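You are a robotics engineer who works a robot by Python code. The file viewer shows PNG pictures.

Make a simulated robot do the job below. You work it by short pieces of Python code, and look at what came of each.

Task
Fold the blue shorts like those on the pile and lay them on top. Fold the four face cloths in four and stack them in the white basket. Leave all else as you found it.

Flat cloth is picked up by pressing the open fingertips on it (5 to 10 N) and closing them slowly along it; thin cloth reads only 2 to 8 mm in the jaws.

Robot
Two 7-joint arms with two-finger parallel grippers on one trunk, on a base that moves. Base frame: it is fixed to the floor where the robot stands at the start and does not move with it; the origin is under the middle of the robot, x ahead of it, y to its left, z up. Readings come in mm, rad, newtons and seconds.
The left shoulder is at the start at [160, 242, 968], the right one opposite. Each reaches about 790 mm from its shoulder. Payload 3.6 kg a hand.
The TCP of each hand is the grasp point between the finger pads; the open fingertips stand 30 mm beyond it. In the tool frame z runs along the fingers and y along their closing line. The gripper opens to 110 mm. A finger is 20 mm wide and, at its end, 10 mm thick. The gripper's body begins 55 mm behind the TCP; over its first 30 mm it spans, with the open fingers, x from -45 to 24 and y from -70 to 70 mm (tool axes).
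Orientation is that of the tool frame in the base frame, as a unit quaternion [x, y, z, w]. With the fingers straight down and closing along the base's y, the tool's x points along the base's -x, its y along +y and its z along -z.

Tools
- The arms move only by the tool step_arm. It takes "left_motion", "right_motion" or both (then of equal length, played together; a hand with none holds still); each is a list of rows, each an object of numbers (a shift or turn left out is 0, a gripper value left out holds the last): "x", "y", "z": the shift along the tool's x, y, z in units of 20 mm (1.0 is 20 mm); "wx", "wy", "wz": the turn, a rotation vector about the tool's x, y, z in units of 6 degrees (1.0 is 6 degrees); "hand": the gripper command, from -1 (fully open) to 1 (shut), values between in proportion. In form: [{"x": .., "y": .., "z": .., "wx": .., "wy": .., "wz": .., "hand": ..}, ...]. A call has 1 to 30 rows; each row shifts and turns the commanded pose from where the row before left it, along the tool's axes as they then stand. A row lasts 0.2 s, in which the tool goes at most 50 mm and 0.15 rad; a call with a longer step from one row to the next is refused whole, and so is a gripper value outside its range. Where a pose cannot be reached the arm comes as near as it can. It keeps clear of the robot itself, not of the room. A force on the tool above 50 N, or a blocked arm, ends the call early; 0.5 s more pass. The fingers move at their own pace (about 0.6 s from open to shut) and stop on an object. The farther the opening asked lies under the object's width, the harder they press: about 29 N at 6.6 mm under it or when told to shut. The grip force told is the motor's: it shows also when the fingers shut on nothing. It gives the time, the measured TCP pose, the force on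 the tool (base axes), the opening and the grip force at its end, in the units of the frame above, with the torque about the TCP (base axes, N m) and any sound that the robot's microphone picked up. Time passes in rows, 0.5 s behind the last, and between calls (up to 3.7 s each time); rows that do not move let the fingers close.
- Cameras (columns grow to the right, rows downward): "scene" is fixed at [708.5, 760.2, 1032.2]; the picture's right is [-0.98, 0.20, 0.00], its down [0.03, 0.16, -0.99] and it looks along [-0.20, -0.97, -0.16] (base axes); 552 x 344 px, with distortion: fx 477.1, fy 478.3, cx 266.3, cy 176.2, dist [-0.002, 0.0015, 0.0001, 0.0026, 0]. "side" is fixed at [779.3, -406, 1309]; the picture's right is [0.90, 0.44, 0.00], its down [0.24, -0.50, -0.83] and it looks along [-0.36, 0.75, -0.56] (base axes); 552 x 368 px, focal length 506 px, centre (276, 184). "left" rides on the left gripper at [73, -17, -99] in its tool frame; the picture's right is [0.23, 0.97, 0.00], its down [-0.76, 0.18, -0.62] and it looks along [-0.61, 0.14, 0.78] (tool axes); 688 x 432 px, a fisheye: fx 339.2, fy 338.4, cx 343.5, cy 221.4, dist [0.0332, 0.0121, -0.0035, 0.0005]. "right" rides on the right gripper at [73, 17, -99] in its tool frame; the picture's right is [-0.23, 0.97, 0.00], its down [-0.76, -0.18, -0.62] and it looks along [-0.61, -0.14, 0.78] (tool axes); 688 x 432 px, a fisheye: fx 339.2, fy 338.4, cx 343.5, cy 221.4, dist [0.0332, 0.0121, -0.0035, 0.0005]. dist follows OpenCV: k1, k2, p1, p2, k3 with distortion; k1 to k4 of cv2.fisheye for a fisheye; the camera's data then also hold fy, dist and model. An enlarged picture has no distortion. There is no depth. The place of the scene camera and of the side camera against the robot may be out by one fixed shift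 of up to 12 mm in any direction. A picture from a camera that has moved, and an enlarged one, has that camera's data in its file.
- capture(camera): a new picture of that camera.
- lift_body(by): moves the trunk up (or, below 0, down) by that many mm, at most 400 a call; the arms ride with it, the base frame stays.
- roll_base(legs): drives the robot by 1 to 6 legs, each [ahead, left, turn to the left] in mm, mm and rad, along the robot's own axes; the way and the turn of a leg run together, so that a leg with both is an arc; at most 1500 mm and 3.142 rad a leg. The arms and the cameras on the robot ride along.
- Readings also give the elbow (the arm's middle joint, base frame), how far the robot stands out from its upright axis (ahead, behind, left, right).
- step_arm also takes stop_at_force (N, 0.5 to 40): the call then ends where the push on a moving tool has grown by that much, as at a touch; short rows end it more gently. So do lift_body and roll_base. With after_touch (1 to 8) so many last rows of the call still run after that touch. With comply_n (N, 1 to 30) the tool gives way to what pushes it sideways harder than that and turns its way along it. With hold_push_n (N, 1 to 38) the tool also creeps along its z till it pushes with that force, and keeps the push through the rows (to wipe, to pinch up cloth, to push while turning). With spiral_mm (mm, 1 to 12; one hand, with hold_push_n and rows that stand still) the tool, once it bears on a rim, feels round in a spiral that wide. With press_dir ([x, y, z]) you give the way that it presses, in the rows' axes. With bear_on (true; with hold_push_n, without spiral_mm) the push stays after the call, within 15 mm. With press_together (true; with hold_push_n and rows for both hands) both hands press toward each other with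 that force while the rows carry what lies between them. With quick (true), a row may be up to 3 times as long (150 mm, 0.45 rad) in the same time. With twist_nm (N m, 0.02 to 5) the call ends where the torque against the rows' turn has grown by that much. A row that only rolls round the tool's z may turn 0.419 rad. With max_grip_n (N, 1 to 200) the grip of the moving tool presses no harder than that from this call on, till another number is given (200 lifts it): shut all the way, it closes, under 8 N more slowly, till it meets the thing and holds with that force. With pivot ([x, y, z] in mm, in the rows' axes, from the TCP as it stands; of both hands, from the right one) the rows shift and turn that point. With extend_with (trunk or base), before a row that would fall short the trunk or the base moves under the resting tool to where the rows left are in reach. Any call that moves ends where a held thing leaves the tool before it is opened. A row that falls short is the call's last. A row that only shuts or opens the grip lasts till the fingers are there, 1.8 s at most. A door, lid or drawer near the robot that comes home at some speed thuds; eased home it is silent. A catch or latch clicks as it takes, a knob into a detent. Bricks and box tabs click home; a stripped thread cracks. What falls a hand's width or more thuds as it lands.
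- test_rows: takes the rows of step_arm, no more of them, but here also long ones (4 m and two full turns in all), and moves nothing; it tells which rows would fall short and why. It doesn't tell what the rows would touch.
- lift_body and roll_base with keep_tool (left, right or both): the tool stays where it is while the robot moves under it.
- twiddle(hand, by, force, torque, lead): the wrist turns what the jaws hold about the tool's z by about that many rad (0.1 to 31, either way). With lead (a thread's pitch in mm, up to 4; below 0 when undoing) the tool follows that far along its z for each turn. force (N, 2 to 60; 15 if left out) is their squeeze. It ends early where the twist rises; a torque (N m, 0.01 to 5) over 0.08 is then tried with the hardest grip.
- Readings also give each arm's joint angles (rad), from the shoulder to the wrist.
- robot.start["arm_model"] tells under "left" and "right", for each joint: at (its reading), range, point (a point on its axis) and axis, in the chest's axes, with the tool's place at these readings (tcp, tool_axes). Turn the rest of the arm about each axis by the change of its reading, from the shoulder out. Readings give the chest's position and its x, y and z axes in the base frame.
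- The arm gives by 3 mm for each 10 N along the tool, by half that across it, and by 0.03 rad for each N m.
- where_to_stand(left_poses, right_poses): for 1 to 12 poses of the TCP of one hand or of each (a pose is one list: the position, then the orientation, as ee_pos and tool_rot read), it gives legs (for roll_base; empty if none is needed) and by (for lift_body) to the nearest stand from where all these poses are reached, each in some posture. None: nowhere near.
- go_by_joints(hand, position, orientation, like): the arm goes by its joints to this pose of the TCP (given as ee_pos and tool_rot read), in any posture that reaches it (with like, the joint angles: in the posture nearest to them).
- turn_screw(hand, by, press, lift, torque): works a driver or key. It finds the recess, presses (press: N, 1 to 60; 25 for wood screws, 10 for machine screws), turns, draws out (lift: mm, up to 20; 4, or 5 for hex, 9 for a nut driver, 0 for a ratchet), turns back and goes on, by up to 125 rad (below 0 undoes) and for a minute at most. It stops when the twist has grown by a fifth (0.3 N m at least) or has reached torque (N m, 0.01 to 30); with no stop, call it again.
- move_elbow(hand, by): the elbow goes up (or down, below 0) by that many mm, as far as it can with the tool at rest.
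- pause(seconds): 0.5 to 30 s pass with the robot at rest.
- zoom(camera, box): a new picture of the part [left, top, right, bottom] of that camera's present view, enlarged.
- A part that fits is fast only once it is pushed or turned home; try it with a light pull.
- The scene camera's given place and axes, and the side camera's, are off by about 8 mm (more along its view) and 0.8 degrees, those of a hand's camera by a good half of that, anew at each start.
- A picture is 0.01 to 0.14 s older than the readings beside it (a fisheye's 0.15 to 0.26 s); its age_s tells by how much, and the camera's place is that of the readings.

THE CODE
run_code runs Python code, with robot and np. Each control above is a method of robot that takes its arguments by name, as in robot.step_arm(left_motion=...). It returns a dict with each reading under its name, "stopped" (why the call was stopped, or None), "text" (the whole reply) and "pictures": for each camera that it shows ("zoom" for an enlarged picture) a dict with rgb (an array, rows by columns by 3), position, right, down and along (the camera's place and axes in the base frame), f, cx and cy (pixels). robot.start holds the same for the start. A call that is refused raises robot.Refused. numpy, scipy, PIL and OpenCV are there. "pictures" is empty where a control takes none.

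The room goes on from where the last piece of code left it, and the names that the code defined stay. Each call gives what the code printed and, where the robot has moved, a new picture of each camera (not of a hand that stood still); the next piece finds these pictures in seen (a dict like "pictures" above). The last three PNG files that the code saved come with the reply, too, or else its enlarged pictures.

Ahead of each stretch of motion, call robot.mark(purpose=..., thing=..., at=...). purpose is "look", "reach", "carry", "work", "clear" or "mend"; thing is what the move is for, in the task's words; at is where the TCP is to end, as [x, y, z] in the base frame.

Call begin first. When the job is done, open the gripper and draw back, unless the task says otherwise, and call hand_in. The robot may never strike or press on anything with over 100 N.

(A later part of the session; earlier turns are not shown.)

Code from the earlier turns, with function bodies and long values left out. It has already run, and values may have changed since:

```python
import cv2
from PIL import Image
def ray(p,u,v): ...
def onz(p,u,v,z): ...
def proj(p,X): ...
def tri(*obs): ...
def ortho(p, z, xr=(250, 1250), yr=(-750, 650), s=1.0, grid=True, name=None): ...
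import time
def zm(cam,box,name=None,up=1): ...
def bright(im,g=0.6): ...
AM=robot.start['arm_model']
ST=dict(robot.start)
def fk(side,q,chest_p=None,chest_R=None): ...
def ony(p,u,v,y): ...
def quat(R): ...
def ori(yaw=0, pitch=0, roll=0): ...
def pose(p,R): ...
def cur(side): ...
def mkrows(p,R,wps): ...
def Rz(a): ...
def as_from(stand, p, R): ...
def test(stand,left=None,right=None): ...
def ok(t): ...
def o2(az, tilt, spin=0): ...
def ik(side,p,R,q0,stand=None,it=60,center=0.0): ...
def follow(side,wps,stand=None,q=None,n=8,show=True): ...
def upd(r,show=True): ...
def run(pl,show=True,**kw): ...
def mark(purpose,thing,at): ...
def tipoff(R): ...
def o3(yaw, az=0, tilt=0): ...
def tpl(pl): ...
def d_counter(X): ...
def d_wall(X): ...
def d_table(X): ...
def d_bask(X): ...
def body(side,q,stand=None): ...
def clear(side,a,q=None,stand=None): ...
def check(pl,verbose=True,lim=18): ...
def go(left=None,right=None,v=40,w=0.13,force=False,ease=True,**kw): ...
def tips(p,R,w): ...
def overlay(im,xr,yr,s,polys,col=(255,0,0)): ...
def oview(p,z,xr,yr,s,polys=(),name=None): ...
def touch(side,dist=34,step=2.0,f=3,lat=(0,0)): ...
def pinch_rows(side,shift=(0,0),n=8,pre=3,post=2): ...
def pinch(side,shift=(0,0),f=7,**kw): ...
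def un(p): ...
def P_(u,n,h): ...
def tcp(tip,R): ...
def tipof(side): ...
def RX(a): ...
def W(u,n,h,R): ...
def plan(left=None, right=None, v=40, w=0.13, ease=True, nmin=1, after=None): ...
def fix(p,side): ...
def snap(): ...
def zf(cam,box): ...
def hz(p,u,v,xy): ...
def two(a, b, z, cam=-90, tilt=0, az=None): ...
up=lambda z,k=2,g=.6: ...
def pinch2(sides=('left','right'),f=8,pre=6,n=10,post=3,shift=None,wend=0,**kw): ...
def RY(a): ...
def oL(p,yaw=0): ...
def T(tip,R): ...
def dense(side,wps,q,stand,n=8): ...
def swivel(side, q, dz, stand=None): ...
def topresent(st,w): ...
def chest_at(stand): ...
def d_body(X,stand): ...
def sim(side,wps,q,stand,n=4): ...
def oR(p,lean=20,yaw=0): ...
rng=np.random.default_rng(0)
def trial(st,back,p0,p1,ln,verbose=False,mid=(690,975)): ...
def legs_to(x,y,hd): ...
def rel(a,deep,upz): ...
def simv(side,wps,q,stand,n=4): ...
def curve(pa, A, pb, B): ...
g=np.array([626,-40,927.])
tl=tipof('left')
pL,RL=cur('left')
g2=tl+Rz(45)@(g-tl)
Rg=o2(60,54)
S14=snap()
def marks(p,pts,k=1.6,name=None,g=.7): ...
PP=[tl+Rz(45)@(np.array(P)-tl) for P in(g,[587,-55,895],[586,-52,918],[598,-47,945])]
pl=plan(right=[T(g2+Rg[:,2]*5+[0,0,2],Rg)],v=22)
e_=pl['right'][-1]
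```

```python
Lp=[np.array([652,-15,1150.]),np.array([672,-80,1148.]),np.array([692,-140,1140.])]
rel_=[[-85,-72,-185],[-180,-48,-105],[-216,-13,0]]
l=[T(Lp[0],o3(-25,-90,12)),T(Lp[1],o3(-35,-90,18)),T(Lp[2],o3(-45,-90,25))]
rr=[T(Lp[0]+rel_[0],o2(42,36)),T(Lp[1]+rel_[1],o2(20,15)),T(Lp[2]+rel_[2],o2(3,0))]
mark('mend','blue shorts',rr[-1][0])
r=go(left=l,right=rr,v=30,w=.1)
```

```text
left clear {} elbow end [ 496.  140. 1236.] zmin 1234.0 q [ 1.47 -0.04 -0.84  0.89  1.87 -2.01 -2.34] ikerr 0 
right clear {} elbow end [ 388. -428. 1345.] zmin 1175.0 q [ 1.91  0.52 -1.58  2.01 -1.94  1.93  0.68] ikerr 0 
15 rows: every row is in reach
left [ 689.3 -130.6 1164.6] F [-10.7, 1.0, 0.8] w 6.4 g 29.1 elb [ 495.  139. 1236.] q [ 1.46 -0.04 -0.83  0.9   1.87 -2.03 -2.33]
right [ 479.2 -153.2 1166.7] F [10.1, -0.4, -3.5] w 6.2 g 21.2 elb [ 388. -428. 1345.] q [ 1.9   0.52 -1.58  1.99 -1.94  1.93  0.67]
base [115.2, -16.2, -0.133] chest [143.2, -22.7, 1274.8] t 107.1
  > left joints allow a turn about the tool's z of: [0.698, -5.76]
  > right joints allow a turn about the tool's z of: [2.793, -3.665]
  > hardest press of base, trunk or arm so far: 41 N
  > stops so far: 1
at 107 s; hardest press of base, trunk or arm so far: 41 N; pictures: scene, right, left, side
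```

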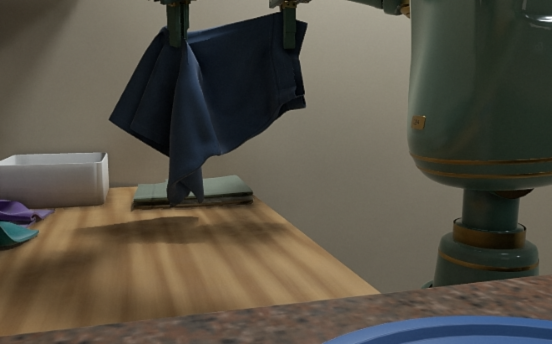

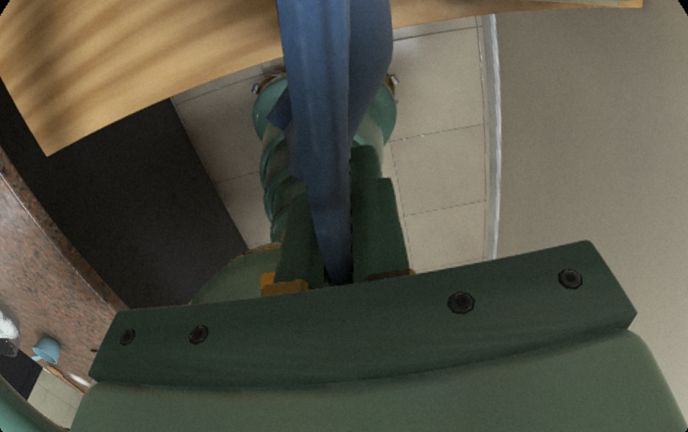

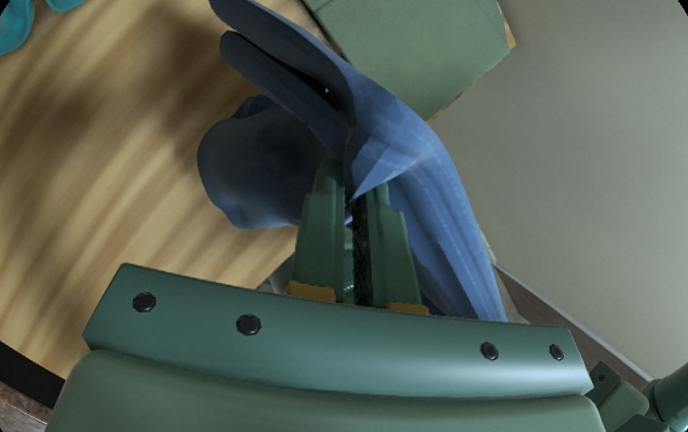

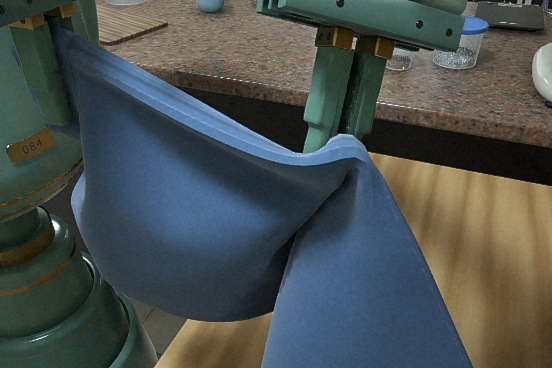

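```python
za=zf('scene',[90,0,330,215]);zb=zf('scene',[230,10,350,150])
Image.fromarray(np.vstack([up(za,2.2,.5),up(zb,2.2,.5)])).save('o3.png')
zc=zf('right',[230,0,430,240]);Image.fromarray(up(zc,1.2,.6)).save('o4.png')
```

```text
at 113 s; hardest press of base, trunk or arm so far: 41 N; pictures: o3.png, o4.png
```

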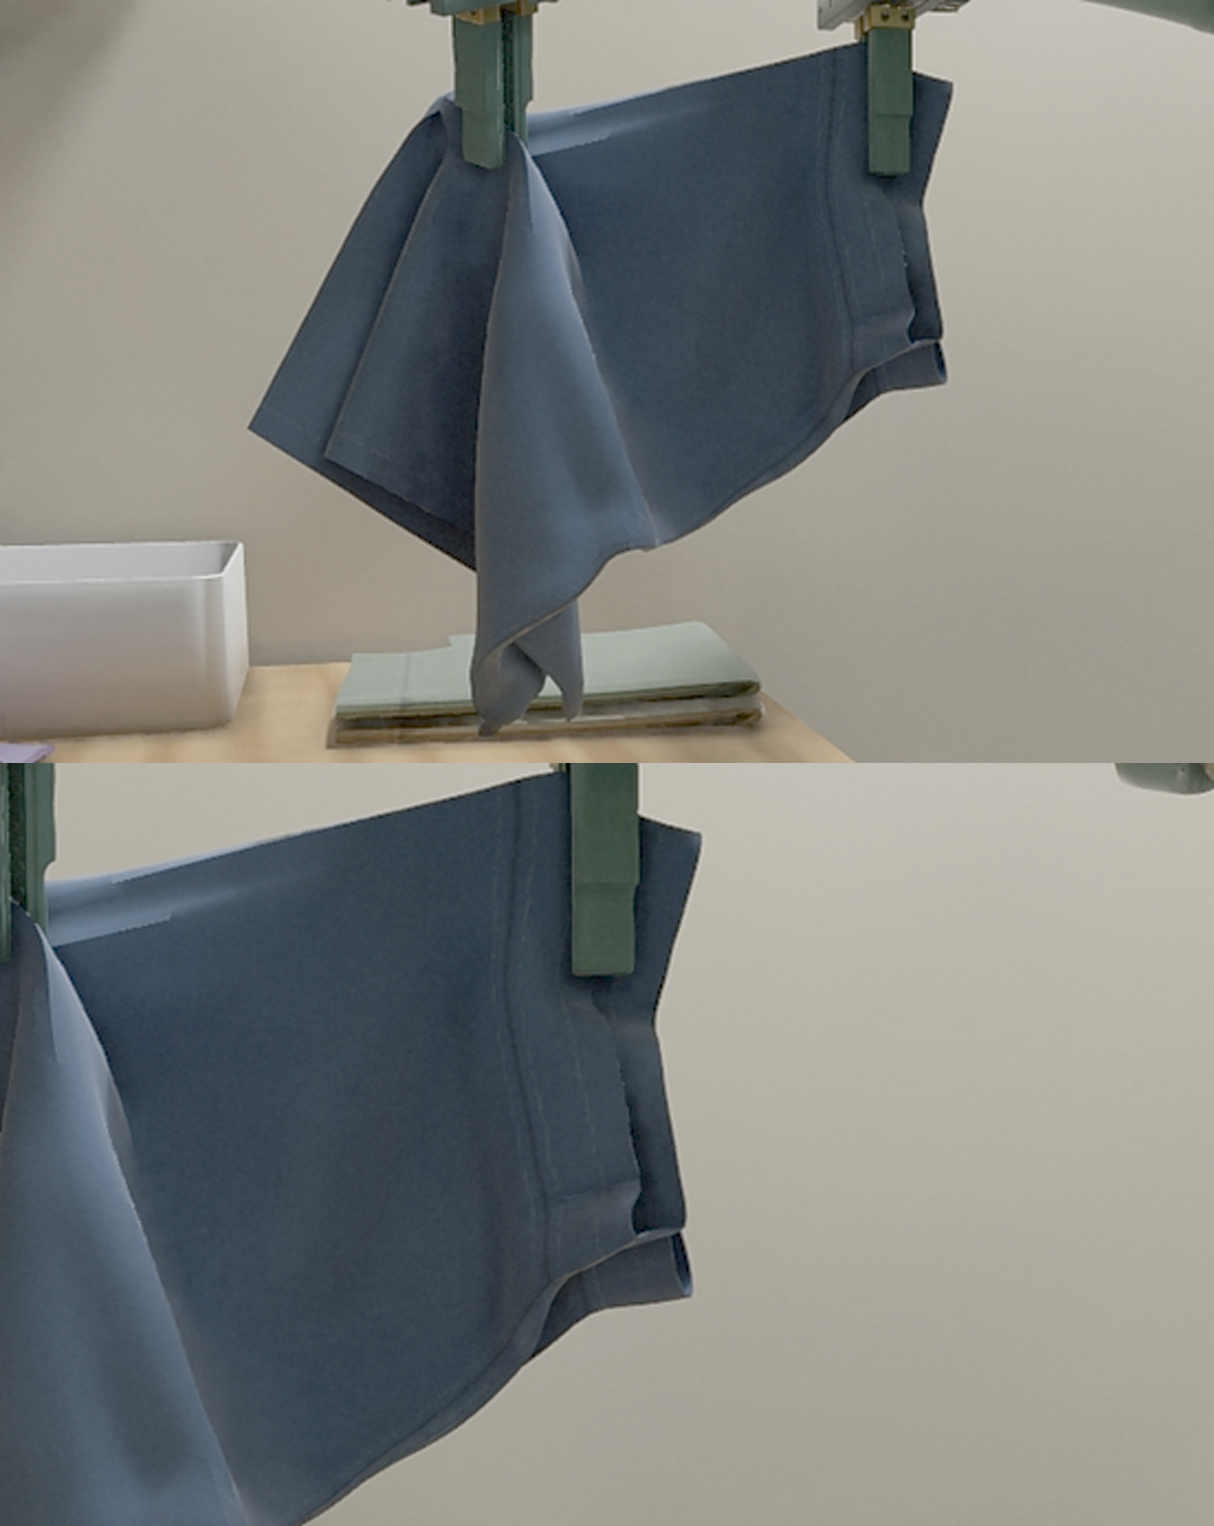

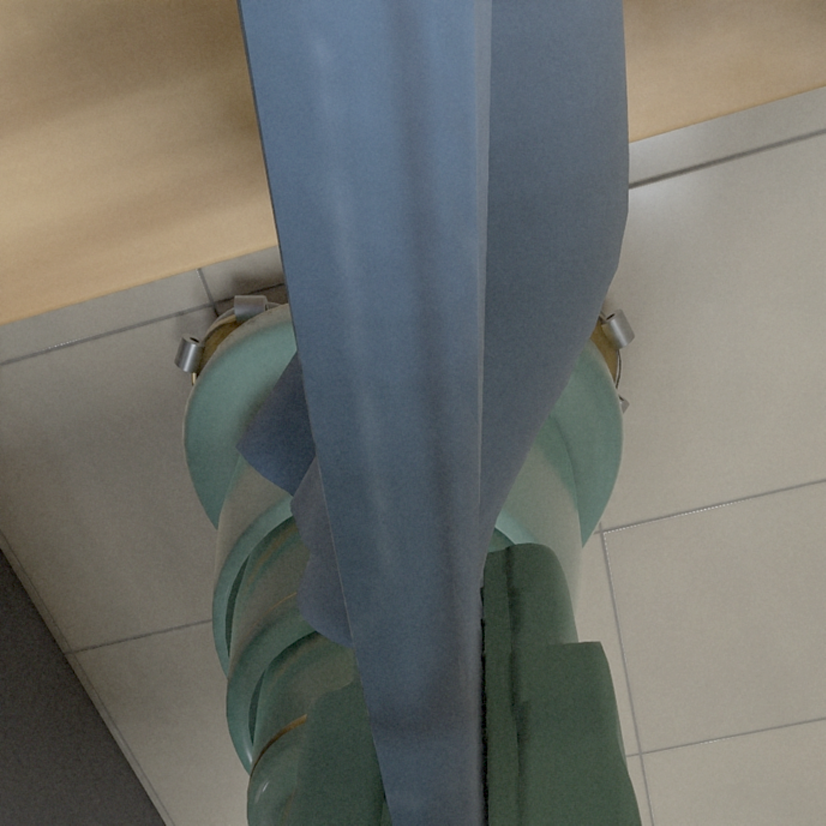

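```python
rp=[np.array(x,float) for x in([470,-105,1020],[464,-40,945],[456,30,875],[452,92,820])]
rr=[T(rp[0],o2(3,0)),T(rp[1],o2(3,0)),T(rp[2],o2(3,0)),T(rp[3],o2(3,0))]
l=[T(rp[0]+[200,14,5],o3(-40,-90,25)),T(rp[1]+[198,20,8],o3(-35,-90,25)),T(rp[2]+[196,28,12],o3(-30,-90,25)),T(rp[3]+[194,36,18],o3(-25,-90,25))]
pl=plan(left=l,right=rr,v=26,w=.1)
if check(pl):
    mark('mend','blue shorts',rr[-1][0])
    r=run(pl)
```

```text
left clear {} elbow end [ 386.  343. 1062.] zmin 1062.0 q [ 0.68  0.57 -0.68  1.31  1.64 -1.6  -2.64] ikerr 0 
right clear {} elbow end [ 396. -175. 1134.] zmin 1134.0 q [ 1.18 -0.32 -1.89  1.15 -2.37  1.5   0.98] ikerr 0 
18 rows: every row is in reach
left [646.9 142.7 863.6] F [-1.6, -0.8, -0.4] w 6.2 g 29.2 elb [ 386.  348. 1065.] q [ 0.69  0.59 -0.7   1.32  1.65 -1.58 -2.63]
right [450.   91.3 845.6] F [0.5, 0.2, -0.2] w 6.2 g 21.2 elb [ 397. -175. 1135.] q [ 1.18 -0.32 -1.9   1.16 -2.36  1.49  0.99]
base [115.2, -16.2, -0.133] chest [142.9, -22.6, 1274.9] t 116.8
  > left joints allow a turn about the tool's z of: [0.349, -5.585]
  > right joints allow a turn about the tool's z of: [2.269, -4.014]
  > hardest press of base, trunk or arm so far: 41 N
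  > stops so far: 1
at 117 s; hardest press of base, trunk or arm so far: 41 N; pictures: scene, right, left, side
```

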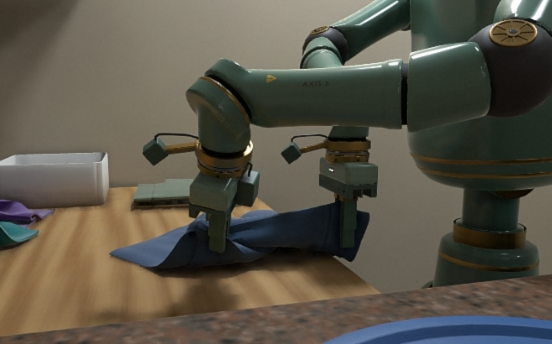

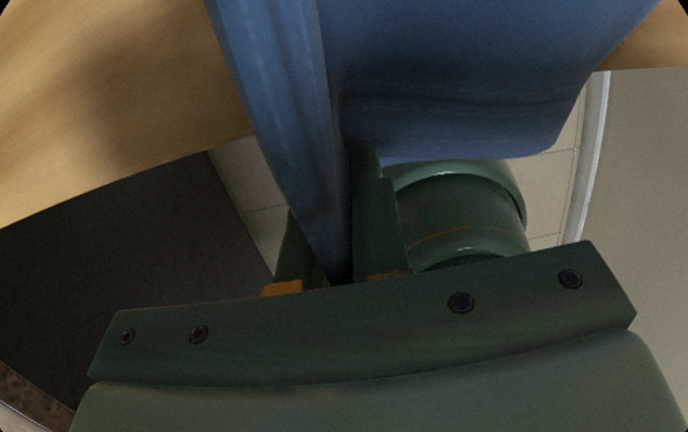

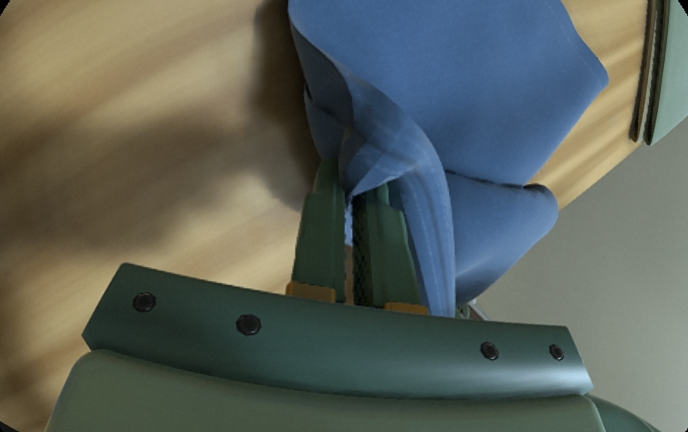

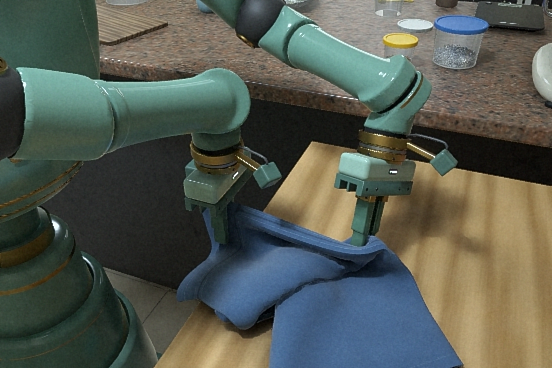

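```python
S15=snap()
za=zf('side',[160,190,400,350]);zb=zf('right',[360,0,660,200])
Image.fromarray(up(za,2.2,.6)).save('p1.png');Image.fromarray(up(zb,1.3,.55)).save('p2.png')
oview(S15['side'],810,(380,900),(-260,250),1.8,name='p3.png')
```

```text
at 117 s; hardest press of base, trunk or arm so far: 41 N; pictures: p1.png, p2.png, p3.png
```

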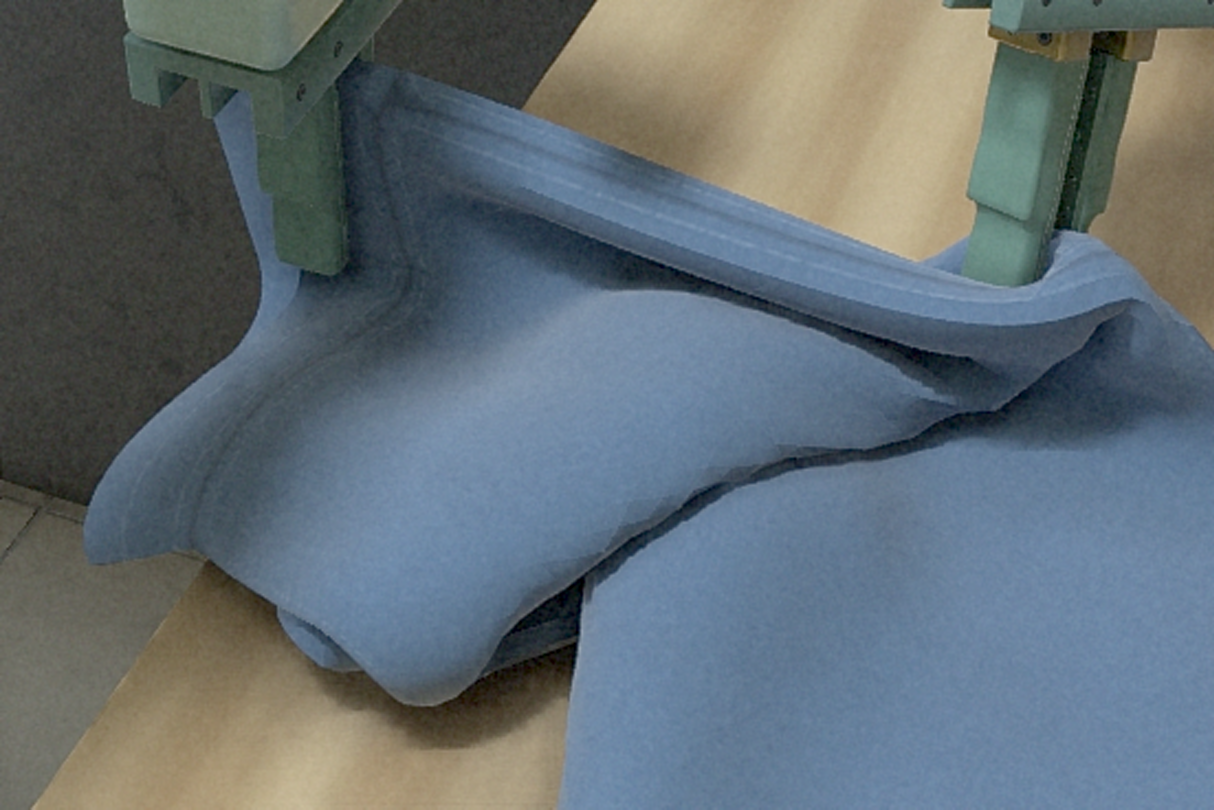

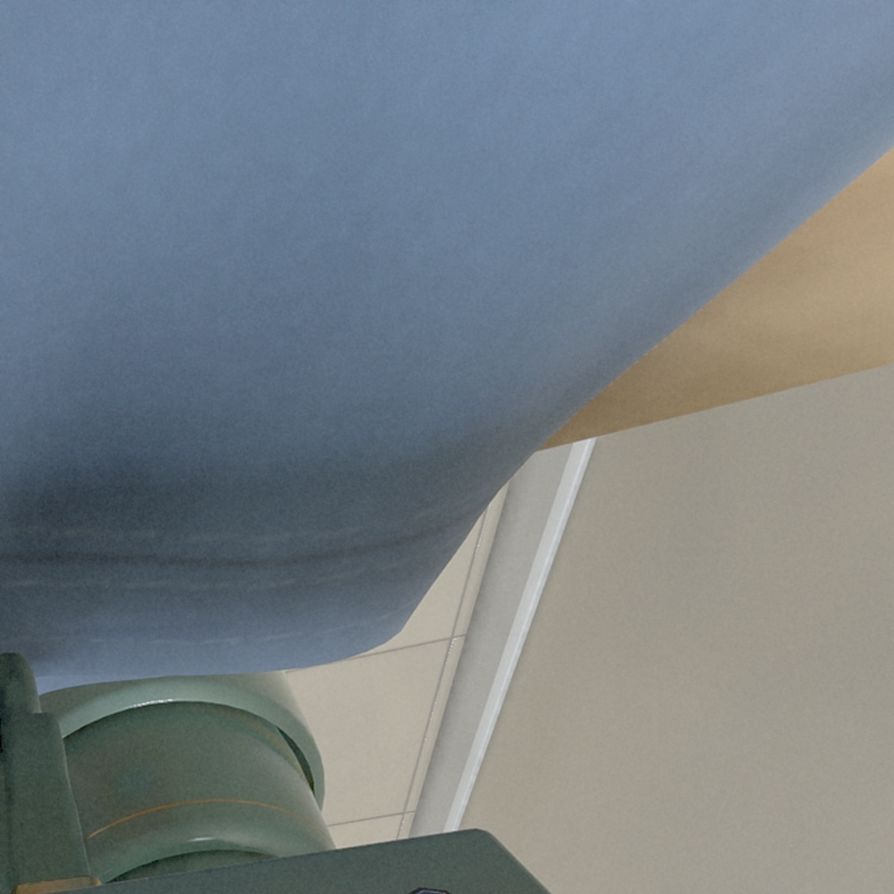

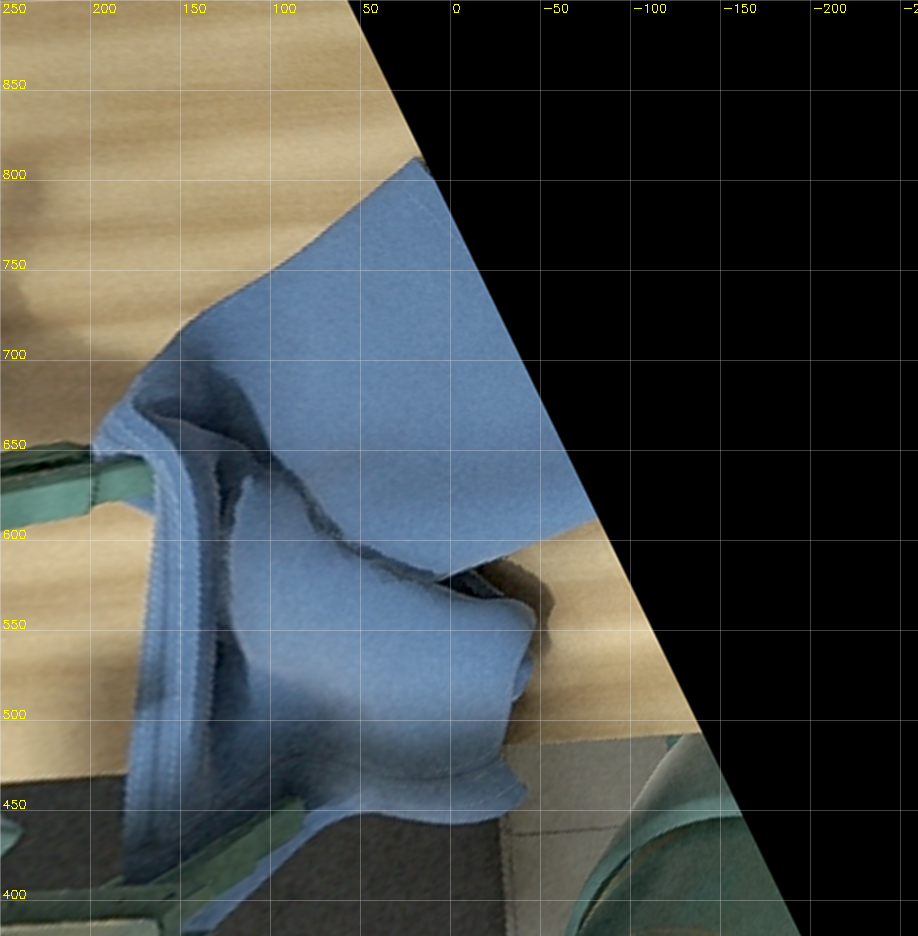

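```python
def oLw(p,toe=12,yaw=0): return Rz(yaw)@RY(-p)@o3(90,-90,toe)
def oRw(p,toe=0,yaw=0): return Rz(yaw)@RY(-p)@o3(-90,90,toe)
def seeds(side,w,stand,n=14):
    rg=np.array(AM[side]['range']);out=[]
    for k in range(n):
        q0=np.r_[rng.uniform(0,2),rng.uniform(0,1.2),rng.uniform(-1.8,.3),1.5,rng.uniform(-2.5,2.5),rng.uniform(-2,2),rng.uniform(-2.5,2.5)]
        q,ep,er,pts=ik(side,w[0],w[1],q0,stand,it=40)
        if ep<.5 and er<.01: out.append(q)
    return out
def chain(side,q,steps,verbose=False):
    # steps: (stand,[waypoints]); a new stand is ridden to with the joints as they are
    mw=mb=mj=1e9
    for stand,wps in steps:
        for w in wps:
            q,a,b,c,err=sim(side,[w],q,stand,4);mw=min(mw,a);mb=min(mb,b);mj=min(mj,c)
            if verbose: print('  ',side,np.round(w[0]),q.round(2),'wall %d body %d jl %.2f err %d'%(a,b,c,err),'elb',fk(side,q,*chest_at(stand))[2][3].round())
            if err>3 and not verbose: return None
    return mw,mb,mj
def steps_for(side,P):
    o=(lambda p:oLw(p,P['tl'])) if side=='left' else (lambda p:oRw(p,P['tr']))
    yg,yp=(135,-305) if side=='left' else (-15,-455)
    G=P['G'];A=P['A'];B=(A[0]+P['fw'],)+A[1:]
    G2=G[:3]+(A[3],);w0=as_stand(G2,A,T([700,yp,1295],o(P['p0'])))
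    return T([468,yg,798],o(P['pg'])),[(G,[T([520,yg,980],o(40))]),(G2,[w0]),(A,[T([745,yp,1285],o(P['p0'])),T([535,yp,1075],o(P['p1'])),T([560,yp,1040],o(P['p1']))]),(B,[T([765,yp,852],o(P['p2']))])]
def as_stand(s_from,s_to,w):
    M=Rz(s_from[2])@Rz(s_to[2]).T
    return M@(w[0]-[s_to[0],s_to[1],0])+[s_from[0],s_from[1],0],M@w[1]
res=[];t0=time.time();cnt=0
while time.time()-t0<240:
    cnt+=1
    P=dict(G=(0,60,0,1275),A=(rng.uniform(150,260),rng.uniform(-190,-20),rng.uniform(-30,-5),rng.choice([1275,1340,1400])),fw=rng.uniform(70,130),pg=65,p0=rng.uniform(15,50),p1=rng.uniform(0,25),p2=rng.uniform(-15,10),tl=rng.choice([10,20]),tr=rng.choice([-10,0,10]))
    if P['A'][0]+P['fw']>345: continue
    best={}
    for s in('right','left'):
        g_,stp=steps_for(s,P);c=[]
        for q in seeds(s,g_,P['G'],8):
            m=chain(s,q,stp)
            if m: c.append((min(m[0],m[1]+15,250*m[2]+15),q,m))
        if not c: break
        best[s]=max(c,key=lambda a:a[0])
        if best[s][0]<15: break
    if len(best)==2: res.append((min(best['left'][0],best['right'][0]),P,best))
res.sort(key=lambda a:-a[0]);print(cnt,len(res))
for sc,P,b in res[:8]: print(round(sc),{k:np.round(v).tolist() for k,v in P.items()},[(b[s][1].round(1).tolist(),np.round(b[s][2],2).tolist()) for s in b])
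```

```text
245 8
47 {'G': [0, 60, 0, 1275], 'A': [221.0, -158.0, -25.0, 1340.0], 'fw': 105.0, 'pg': 65, 'p0': 30.0, 'p1': 25.0, 'p2': 5.0, 'tl': 10, 'tr': 10} [([0.1, 0.3, -0.9, 1.5, -0.7, -0.7, 0.0], [56.13, 33.58, 0.13]), ([0.8, 0.4, -1.9, 1.5, -0.2, -1.3, 0.9], [280.43, 40.65, 0.4])]
43 {'G': [0, 60, 0, 1275], 'A': [227.0, -26.0, -24.0, 1275.0], 'fw': 82.0, 'pg': 65, 'p0': 33.0, 'p1': 8.0, 'p2': 7.0, 'tl': 10, 'tr': 10} [([0.2, 0.4, -1.0, 1.5, -0.6, -0.9, 0.2], [42.68, 58.1, 0.32]), ([0.9, 0.4, -1.9, 1.5, -0.2, -1.4, 0.9], [280.89, 89.9, 0.25])]
21 {'G': [0, 60, 0, 1275], 'A': [186.0, -148.0, -26.0, 1340.0], 'fw': 123.0, 'pg': 65, 'p0': 18.0, 'p1': 15.0, 'p2': 2.0, 'tl': 20, 'tr': 0} [([0.5, 0.3, -1.4, 1.5, -0.3, -1.4, 0.6], [21.21, 63.74, 0.16]), ([0.2, 0.4, -1.0, 1.5, -0.7, -0.6, 0.1], [307.81, 89.12, 0.4])]
17 {'G': [0, 60, 0, 1275], 'A': [224.0, -120.0, -21.0, 1400.0], 'fw': 102.0, 'pg': 65, 'p0': 25.0, 'p1': 10.0, 'p2': 6.0, 'tl': 20, 'tr': -10} [([0.6, 0.2, -1.6, 1.4, -0.0, -1.7, 0.8], [16.96, 63.55, 0.29]), ([0.2, 0.4, -0.9, 1.5, -0.7, -0.5, -0.0], [308.46, 52.29, 0.41])]
15 {'G': [0, 60, 0, 1275], 'A': [178.0, -43.0, -21.0, 1275.0], 'fw': 83.0, 'pg': 65, 'p0': 32.0, 'p1': 7.0, 'p2': 3.0, 'tl': 20, 'tr': -10} [([0.5, 0.2, -1.4, 1.4, -0.2, -1.6, 0.6], [39.32, 45.79, 0.0]), ([0.7, 0.5, -1.7, 1.5, -0.5, -1.0, 0.7], [307.97, 105.88, 0.24])]
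15 {'G': [0, 60, 0, 1275], 'A': [236.0, -44.0, -25.0, 1275.0], 'fw': 103.0, 'pg': 65, 'p0': 24.0, 'p1': 1.0, 'p2': 8.0, 'tl': 10, 'tr': 0} [([0.4, 0.3, -1.3, 1.5, -0.4, -1.3, 0.5], [24.17, 55.79, 0.0]), ([0.8, 0.4, -1.9, 1.5, -0.2, -1.3, 0.9], [280.93, 89.9, 0.38])]
15 {'G': [0, 60, 0, 1275], 'A': [184.0, -88.0, -19.0, 1340.0], 'fw': 89.0, 'pg': 65, 'p0': 26.0, 'p1': 21.0, 'p2': 8.0, 'tl': 20, 'tr': 0} [([0.3, 0.3, -1.1, 1.5, -0.5, -1.2, 0.3], [95.1, 36.26, 0.0]), ([0.5, 0.5, -1.5, 1.5, -0.6, -0.8, 0.6], [308.92, 100.04, 0.29])]
15 {'G': [0, 60, 0, 1275], 'A': [202.0, -74.0, -27.0, 1275.0], 'fw': 96.0, 'pg': 65, 'p0': 34.0, 'p1': 22.0, 'p2': 6.0, 'tl': 10, 'tr': 10} [([0.1, 0.2, -0.7, 1.5, -0.7, -0.7, -0.1], [56.71, 28.1, 0.0]), ([0.8, 0.4, -1.9, 1.5, -0.2, -1.3, 0.9], [280.65, 88.67, 0.46])]
at 117 s; hardest press of base, trunk or arm so far: 41 N; pictures: none, as the robot has not moved
```

```python
pL,RL=cur('left');pR,RR=cur('right')
pre={'left':[(pL,RL,22),(pL+[0,3,2],RL,45),(pL+[0,10,12],RL,60),(pL+[0,20,30],RL,None),(pL+[-3,30,55],RL,None)],
     'right':[(pR,RR,18),(pR+[0,6,5],RR,24),(pR+[0,18,16],RR,None),(pR+[0,32,32],RR,None),(pR+[0,45,52],RR,None)]}
pl=plan(left=[(pL+[-25,45,110],o3(10,-90,15)),([570,190,1000],o3(60,-30,20),70)],right=[(pR+[5,45,95],o2(3,0)),([480,60,990],o3(-30,0,5),70)],after=pre,v=30)
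assert check(pl)
mark('clear','blue shorts',[480,60,990])
r=run(pl,show=False)
mark('reach','blue shorts',[445,-15,810])
r=upd(robot.roll_base(legs=legs_to(0,60,0)))
```

```text
left clear {} elbow end [ 347.  457. 1148.] zmin 1065.0 q [ 0.73  1.05 -0.82  2.16  1.52 -1.69 -0.53] ikerr 0 
right clear {} elbow end [ 416. -224. 1152.] zmin 1115.0 q [ 1.23 -0.16 -1.47  1.52 -2.8   2.1   1.29] ikerr 6 
18 rows: right hand would fall short: row 5 (row 5: the arm would meet the robot's body; short by 6.0 mm and 0.0 rad; another posture of the arm reaches the last pose; with extend_with the robot looks for a place from which the rows are in reach)
Traceback (most recent call last):
  File "code65", line 6, in <module>
    assert check(pl)
           ~~~~~^^^^
AssertionError
at 117 s; hardest press of base, trunk or arm so far: 41 N; pictures: scene, side
```

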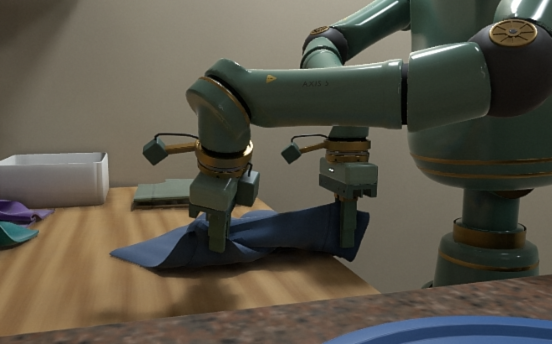

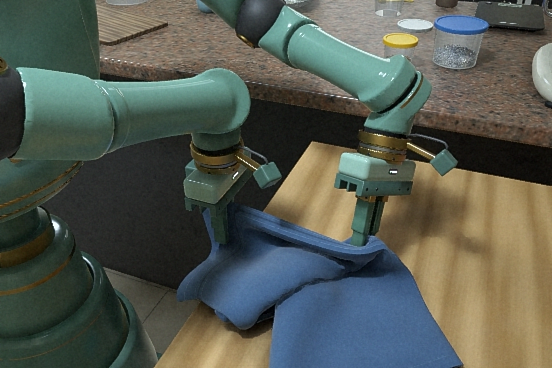

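```python
pre['right']=[(pR,RR,18),(pR+[0,6,5],RR,24),(pR+[1,16,16],RR,None),(pR+[3,26,32],RR,None),(pR+[6,34,52],RR,None)]
pl=plan(left=[(pL+[-25,35,110],o3(10,-90,15)),([590,160,1000],o3(60,-30,20),70)],right=[(pR+[15,36,95],o2(3,0)),([500,10,995],o3(-10,0,5),70)],after=pre,v=30)
assert check(pl)
mark('clear','blue shorts',[500,10,995])
r=run(pl,show=False)
mark('reach','blue shorts',[445,-15,810])
r=upd(robot.roll_base(legs=legs_to(0,60,0)))
```

```text
left clear {} elbow end [ 374.  430. 1134.] zmin 1065.0 q [ 0.81  0.93 -0.87  2.08  1.52 -1.77 -0.48] ikerr 0 
right clear {} elbow end [ 436. -275. 1204.] zmin 1135.0 q [ 1.43 -0.   -1.63  1.62 -2.46  1.84  1.1 ] ikerr 0 
18 rows: every row is in reach
left [449.3 297.6 998.6] F [0.0, 0.3, -0.7] w 70.0 g 0.0 elb [ 198.  535. 1132.] q [ 0.8   0.92 -0.87  2.09  1.52 -1.78 -0.48]
right [379.9 138.5 994.5] F [-0.2, 0.1, 0.1] w 70.0 g 0.1 elb [ 358. -150. 1224.] q [ 1.5  -0.01 -1.7   1.62 -2.36  1.74  1.17]
base [0.1, 57.7, 0.002] chest [31.5, 57.2, 1274.9] t 127.3
  > hardest press of base, trunk or arm so far: 41 N
  > stops so far: 1
at 127 s; hardest press of base, trunk or arm so far: 41 N; pictures: scene, right, left, side
```

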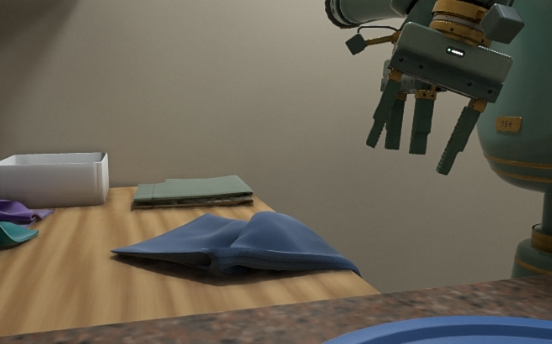

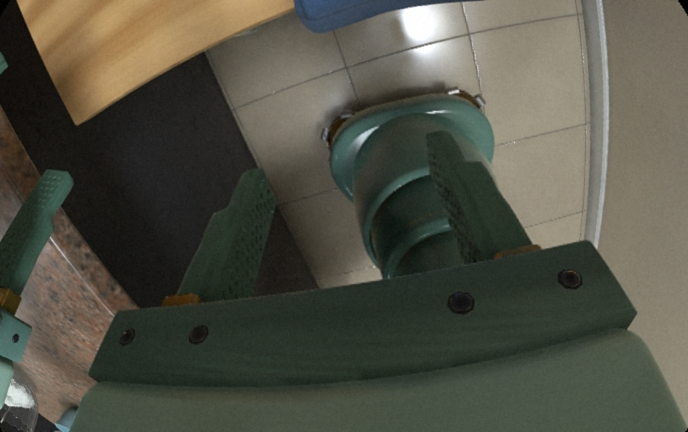

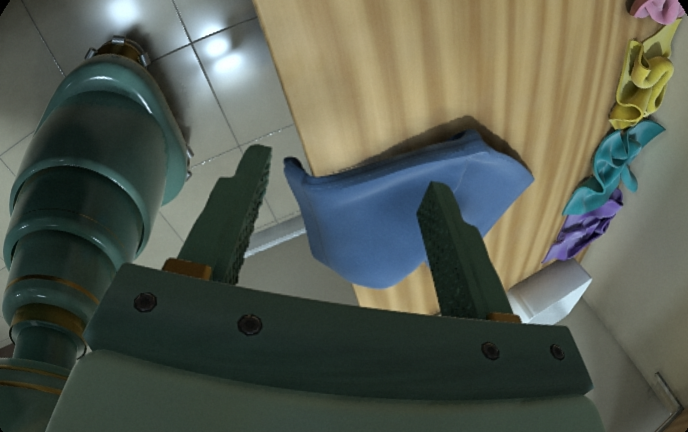

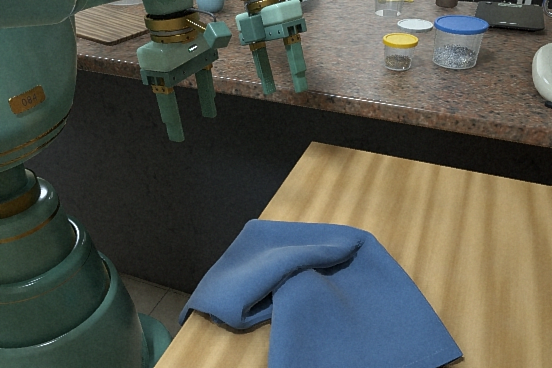

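```python
S16=snap()
za=zf('side',[165,205,300,340]);zb=zf('left',[265,135,395,300]);zc=zf('right',[280,0,420,60]);zd=zf('scene',[300,235,380,290])
Image.fromarray(np.hstack([up(za,2.3,.6)[:, 200:1100][:840],up(zb,1.3,.6)[:840]])).save('q1.png')
Image.fromarray(np.hstack([up(zc,1,.6),up(zd,1.98,.6)[:688] if up(zd,1.98,.6).shape[0]>=688 else np.pad(up(zd,1.98,.6),((0,688-up(zd,1.98,.6).shape[0]),(0,0),(0,0)))])).save('q2.png')
oview(S16['side'],800,(380,900),(-260,250),1.8,name='q3.png')
```

```text
at 127 s; hardest press of base, trunk or arm so far: 41 N; pictures: q1.png, q2.png, q3.png
```

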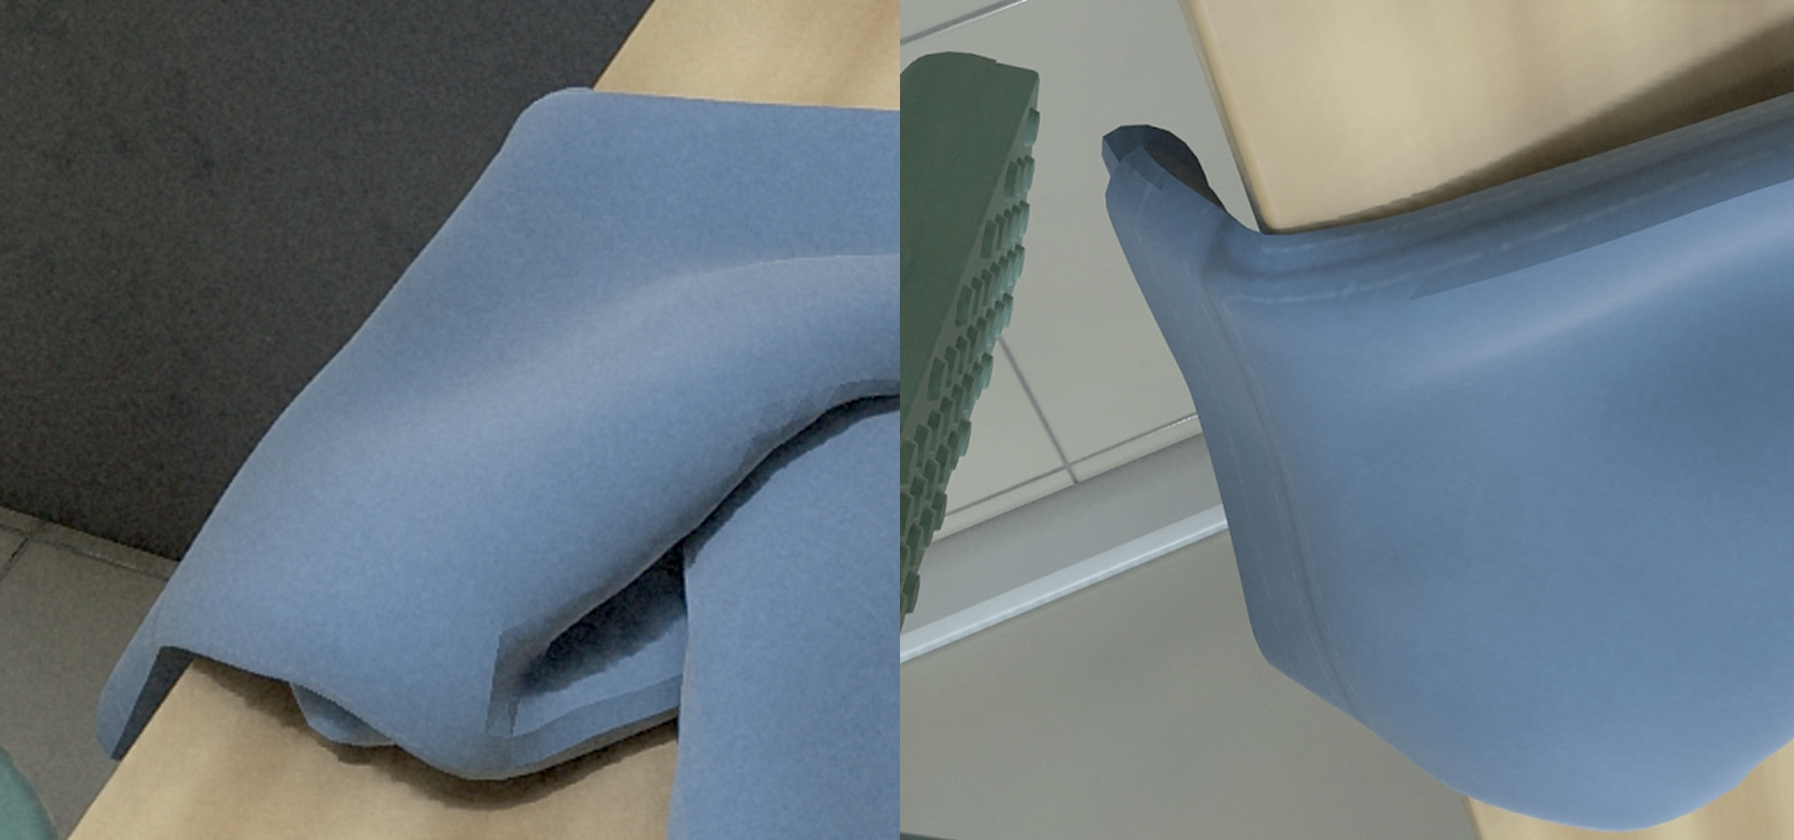

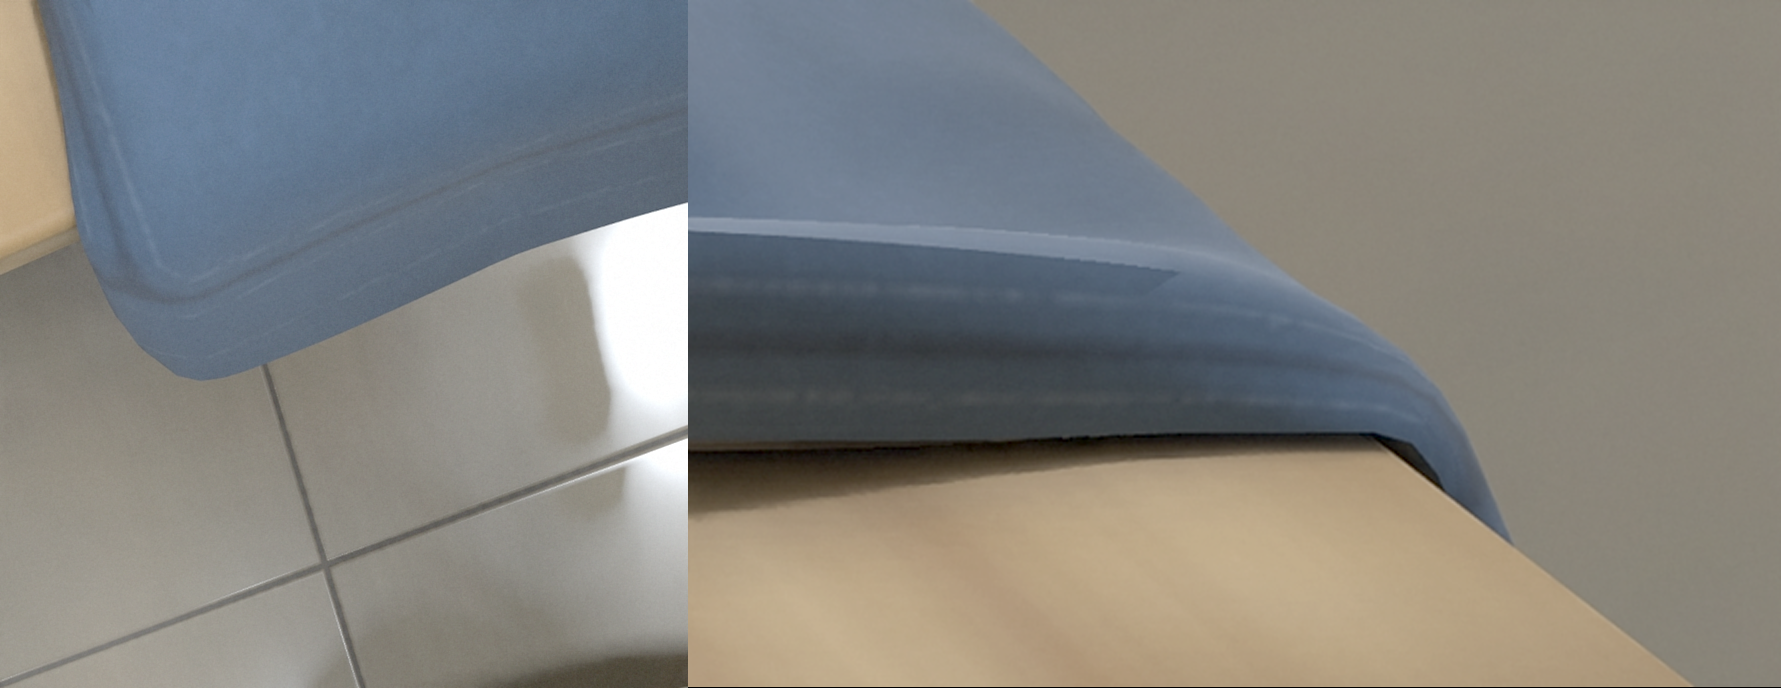

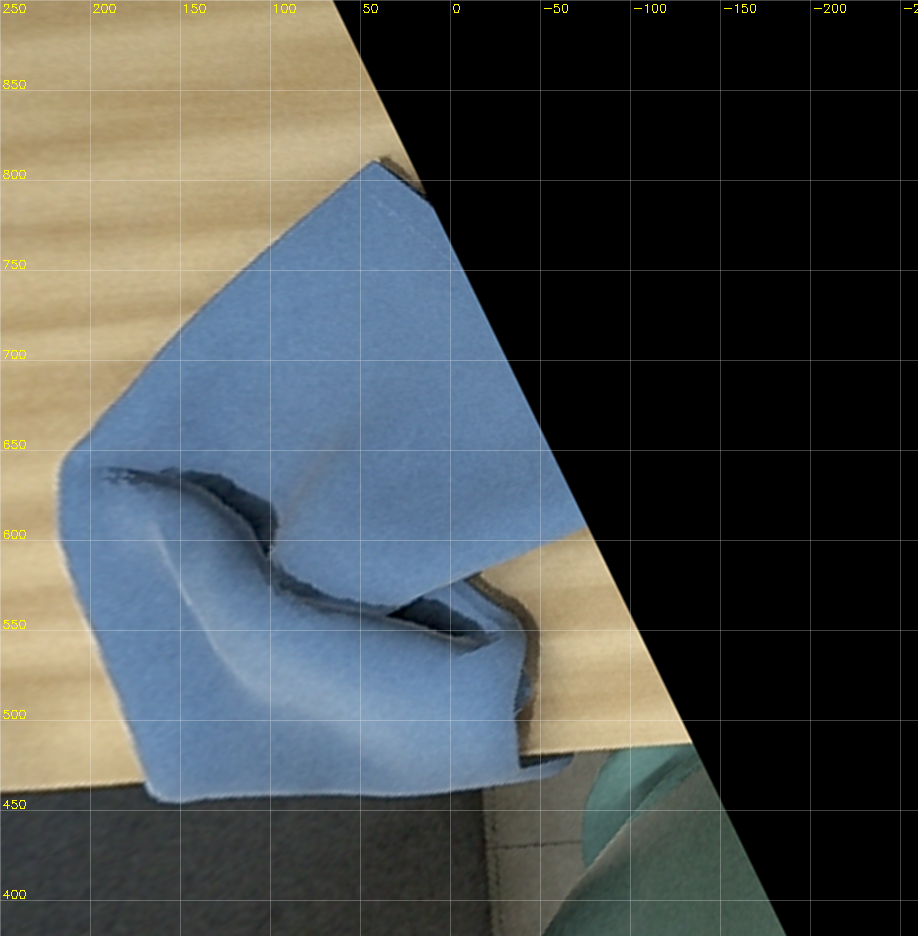

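```python
print('corner',tri((za,(113+200)/2.3,757/2.3),(zb,(1275-900)/1.3,665/1.3)))
print('seam outer panel',tri((zc,185,372),(zb,(1118-900)/1.3,165/1.3)))
print('table edge',[onz(S16['left'],u,v,802).round() for u,v in((253,0),(281,85),(362,310))],[onz(S16['right'],u,v,802).round() for u,v in((78,123),(200,53),(290,12))])
P=dict(G=(0.1,57.7,0,1275),A=(225,-60,-24,1275),fw=95,pg=75,p0=33,p1=14,p2=5,tl=10,tr=10)
res={}
for s in('right','left'):
    g_,stp=steps_for(s,P);g_=T([470,140 if s=='left' else -10,775],(oLw if s=='left' else oRw)(78,10));c=[]
    for q in seeds(s,g_,None,60):
        m=chain(s,q,stp)
        if m: c.append((min(m[0],m[1]+15,250*m[2]+15),q,m))
    c.sort(key=lambda a:-a[0]);res[s]=c
    for a in c[:6]: print(s,round(a[0]),a[1].round(2),np.round(a[2],2),fk(s,a[1])[2][3].round())
print(ST['left_joint angles'],ST['right_joint angles'])
```

```text
corner (array([445. , -27.4, 737.5]), [0.1, 0.1])
seam outer panel (array([444.7, 160.5, 741.1]), [1.4, 1.4])
table edge [array([454., 358., 802.]), array([459., 281., 802.]), array([ 489., -121.,  802.])] [array([452., 432., 802.]), array([460., 258., 802.]), array([467., 170., 802.])]
right 26 [ 0.26  0.28 -1.12  1.26 -1.18 -0.93  0.73] [25.74 41.36  0.27] [ 118. -246.  973.]
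right 21 [ 0.21  0.26 -1.03  1.26 -1.27 -0.86  0.71] [3.648e+01 3.132e+01 2.000e-02] [ 106. -239.  970.]
right 15 [ 0.12  0.2  -0.86  1.26 -1.45 -0.73  0.67] [40.36  8.74  0.  ] [  83. -224.  964.]
right 15 [ 0.17  0.24 -0.96  1.26 -1.34 -0.81  0.69] [40.36 23.17  0.  ] [  97. -234.  967.]
right 15 [ 0.16  0.23 -0.94  1.26 -1.37 -0.79  0.68] [40.33 19.73  0.  ] [  93. -231.  966.]
right 9 [ 0.32  0.31 -1.24  1.26 -1.08 -1.01  0.78] [ 8.91 53.07  0.48] [ 134. -252.  979.]
left 99 [ 0.76  0.33 -1.98  1.28 -0.46 -1.49  1.18] [280.39  84.33   0.37] [ 230.  375. 1029.]
left 98 [ 0.85  0.28 -2.16  1.28 -0.3  -1.59  1.3 ] [280.39  85.05   0.33] [ 251.  362. 1042.]
left 94 [ 0.87  0.26 -2.19  1.28 -0.26 -1.61  1.32] [280.39  85.05   0.32] [ 256.  359. 1045.]
left 91 [ 0.55  0.37 -1.62  1.28 -0.76 -1.26  0.97] [280.39  76.26   0.34] [ 184.  386. 1004.]
left 80 [ 0.92  0.22 -2.3   1.28 -0.16 -1.67  1.4 ] [2.8039e+02 8.5050e+01 2.6000e-01] [ 267.  348. 1053.]
left 67 [ 0.96  0.19 -2.37  1.28 -0.08 -1.71  1.46] [2.8039e+02 8.2300e+01 2.1000e-01] [ 274.  339. 1059.]
[0.805, 0.923, -0.866, 2.086, 1.515, -1.777, -0.483] [1.503, -0.012, -1.703, 1.625, -2.356, 1.742, 1.171]
at 127 s; hardest press of base, trunk or arm so far: 41 N; pictures: none, as the robot has not moved
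```

```python
PRE={'left':T([392,150,765],oLw(78,10)),'right':T([395,-12,765],oRw(78,10))}
UPP={'left':T([400,190,905],oLw(60,10)),'right':T([400,-40,905],oRw(60,10))}
QU={}
for s,q in(('right',[0.24,0.28,-1.09,1.26,-1.2,-0.9,0.72]),('left',[0.7,0.35,-1.9,1.28,-0.5,-1.45,1.15])):
    q=sim(s,[PRE[s]],np.array(q),None)[0];print(s,'pre',q.round(2))
    q=sim(s,[UPP[s]],q,None)[0];QU[s]=q;print(s,'up',q.round(2))
    q0=np.array(ST[s+'_joint angles'])
    for t in np.linspace(0,1,9):
        qq=q0+(q-q0)*t;X,r,k,pts=body(s,qq);print('   ',fk(s,qq)[0].round(),'elb',pts[3].round(),'body',round((d_body(X,None)-r)[6:].min()),'cnt',round((d_counter(X)-r).min()),'tab',round((d_table(X)-r).min()))
print(check(plan(left=[UPP['left'],PRE['left']])))
```

```text
right pre [ 0.09  0.32 -1.12  1.37 -1.27 -1.02  0.77]
right up [ 0.03  0.51 -0.88  2.19 -0.21 -1.22 -0.16]
    [380. 138. 995.] elb [ 359. -150. 1223.] body 115 cnt 283 tab 264
    [309. 190. 989.] elb [ 347. -171. 1170.] body 107 cnt 267 tab 242
    [ 263.  231. 1024.] elb [ 325. -191. 1120.] body 75 cnt 285 tab 255
    [ 261.  248. 1077.] elb [ 293. -212. 1076.] body 67 cnt 278 tab 268
    [ 300.  233. 1115.] elb [ 254. -233. 1039.] body 67 cnt 291 tab 266
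    [ 358.  188. 1114.] elb [ 208. -255. 1011.] body 49 cnt 310 tab 243
    [ 404.  120. 1070.] elb [ 158. -276.  993.] body 32 cnt 336 tab 211
    [413.  39. 996.] elb [ 106. -297.  986.] body 14 cnt 383 tab 185
    [378. -45. 918.] elb [  55. -318.  990.] body 3 cnt 452 tab 202
left pre [ 0.58  0.41 -1.92  1.4  -0.56 -1.61  1.16]
left up [ 0.86  0.8  -1.81  2.22 -0.01 -1.58  0.69]
    [449. 297. 999.] elb [ 199.  535. 1132.] body 200 cnt 162 tab 243
    [449. 294. 976.] elb [ 202.  531. 1127.] body 184 cnt 152 tab 222
    [448. 288. 957.] elb [ 204.  526. 1122.] body 166 cnt 147 tab 203
    [444. 280. 943.] elb [ 205.  522. 1118.] body 144 cnt 142 tab 185
    [438. 268. 932.] elb [ 207.  518. 1114.] body 120 cnt 135 tab 173
    [429. 253. 924.] elb [ 208.  514. 1110.] body 96 cnt 130 tab 168
    [417. 235. 919.] elb [ 209.  510. 1106.] body 71 cnt 123 tab 168
    [400. 216. 917.] elb [ 210.  507. 1102.] body 45 cnt 115 tab 173
    [378. 195. 918.] elb [ 211.  503. 1099.] body 21 cnt 109 tab 185
left clear {'arm-counter': 16} elbow end [ 64. 393. 975.] zmin 975.0 q [ 0.09  0.39 -1.14  1.4  -1.26 -1.02  0.81] ikerr 0 BAD
11 rows: every row is in reach
False
at 127 s; hardest press of base, trunk or arm so far: 41 N; pictures: scene, side
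```

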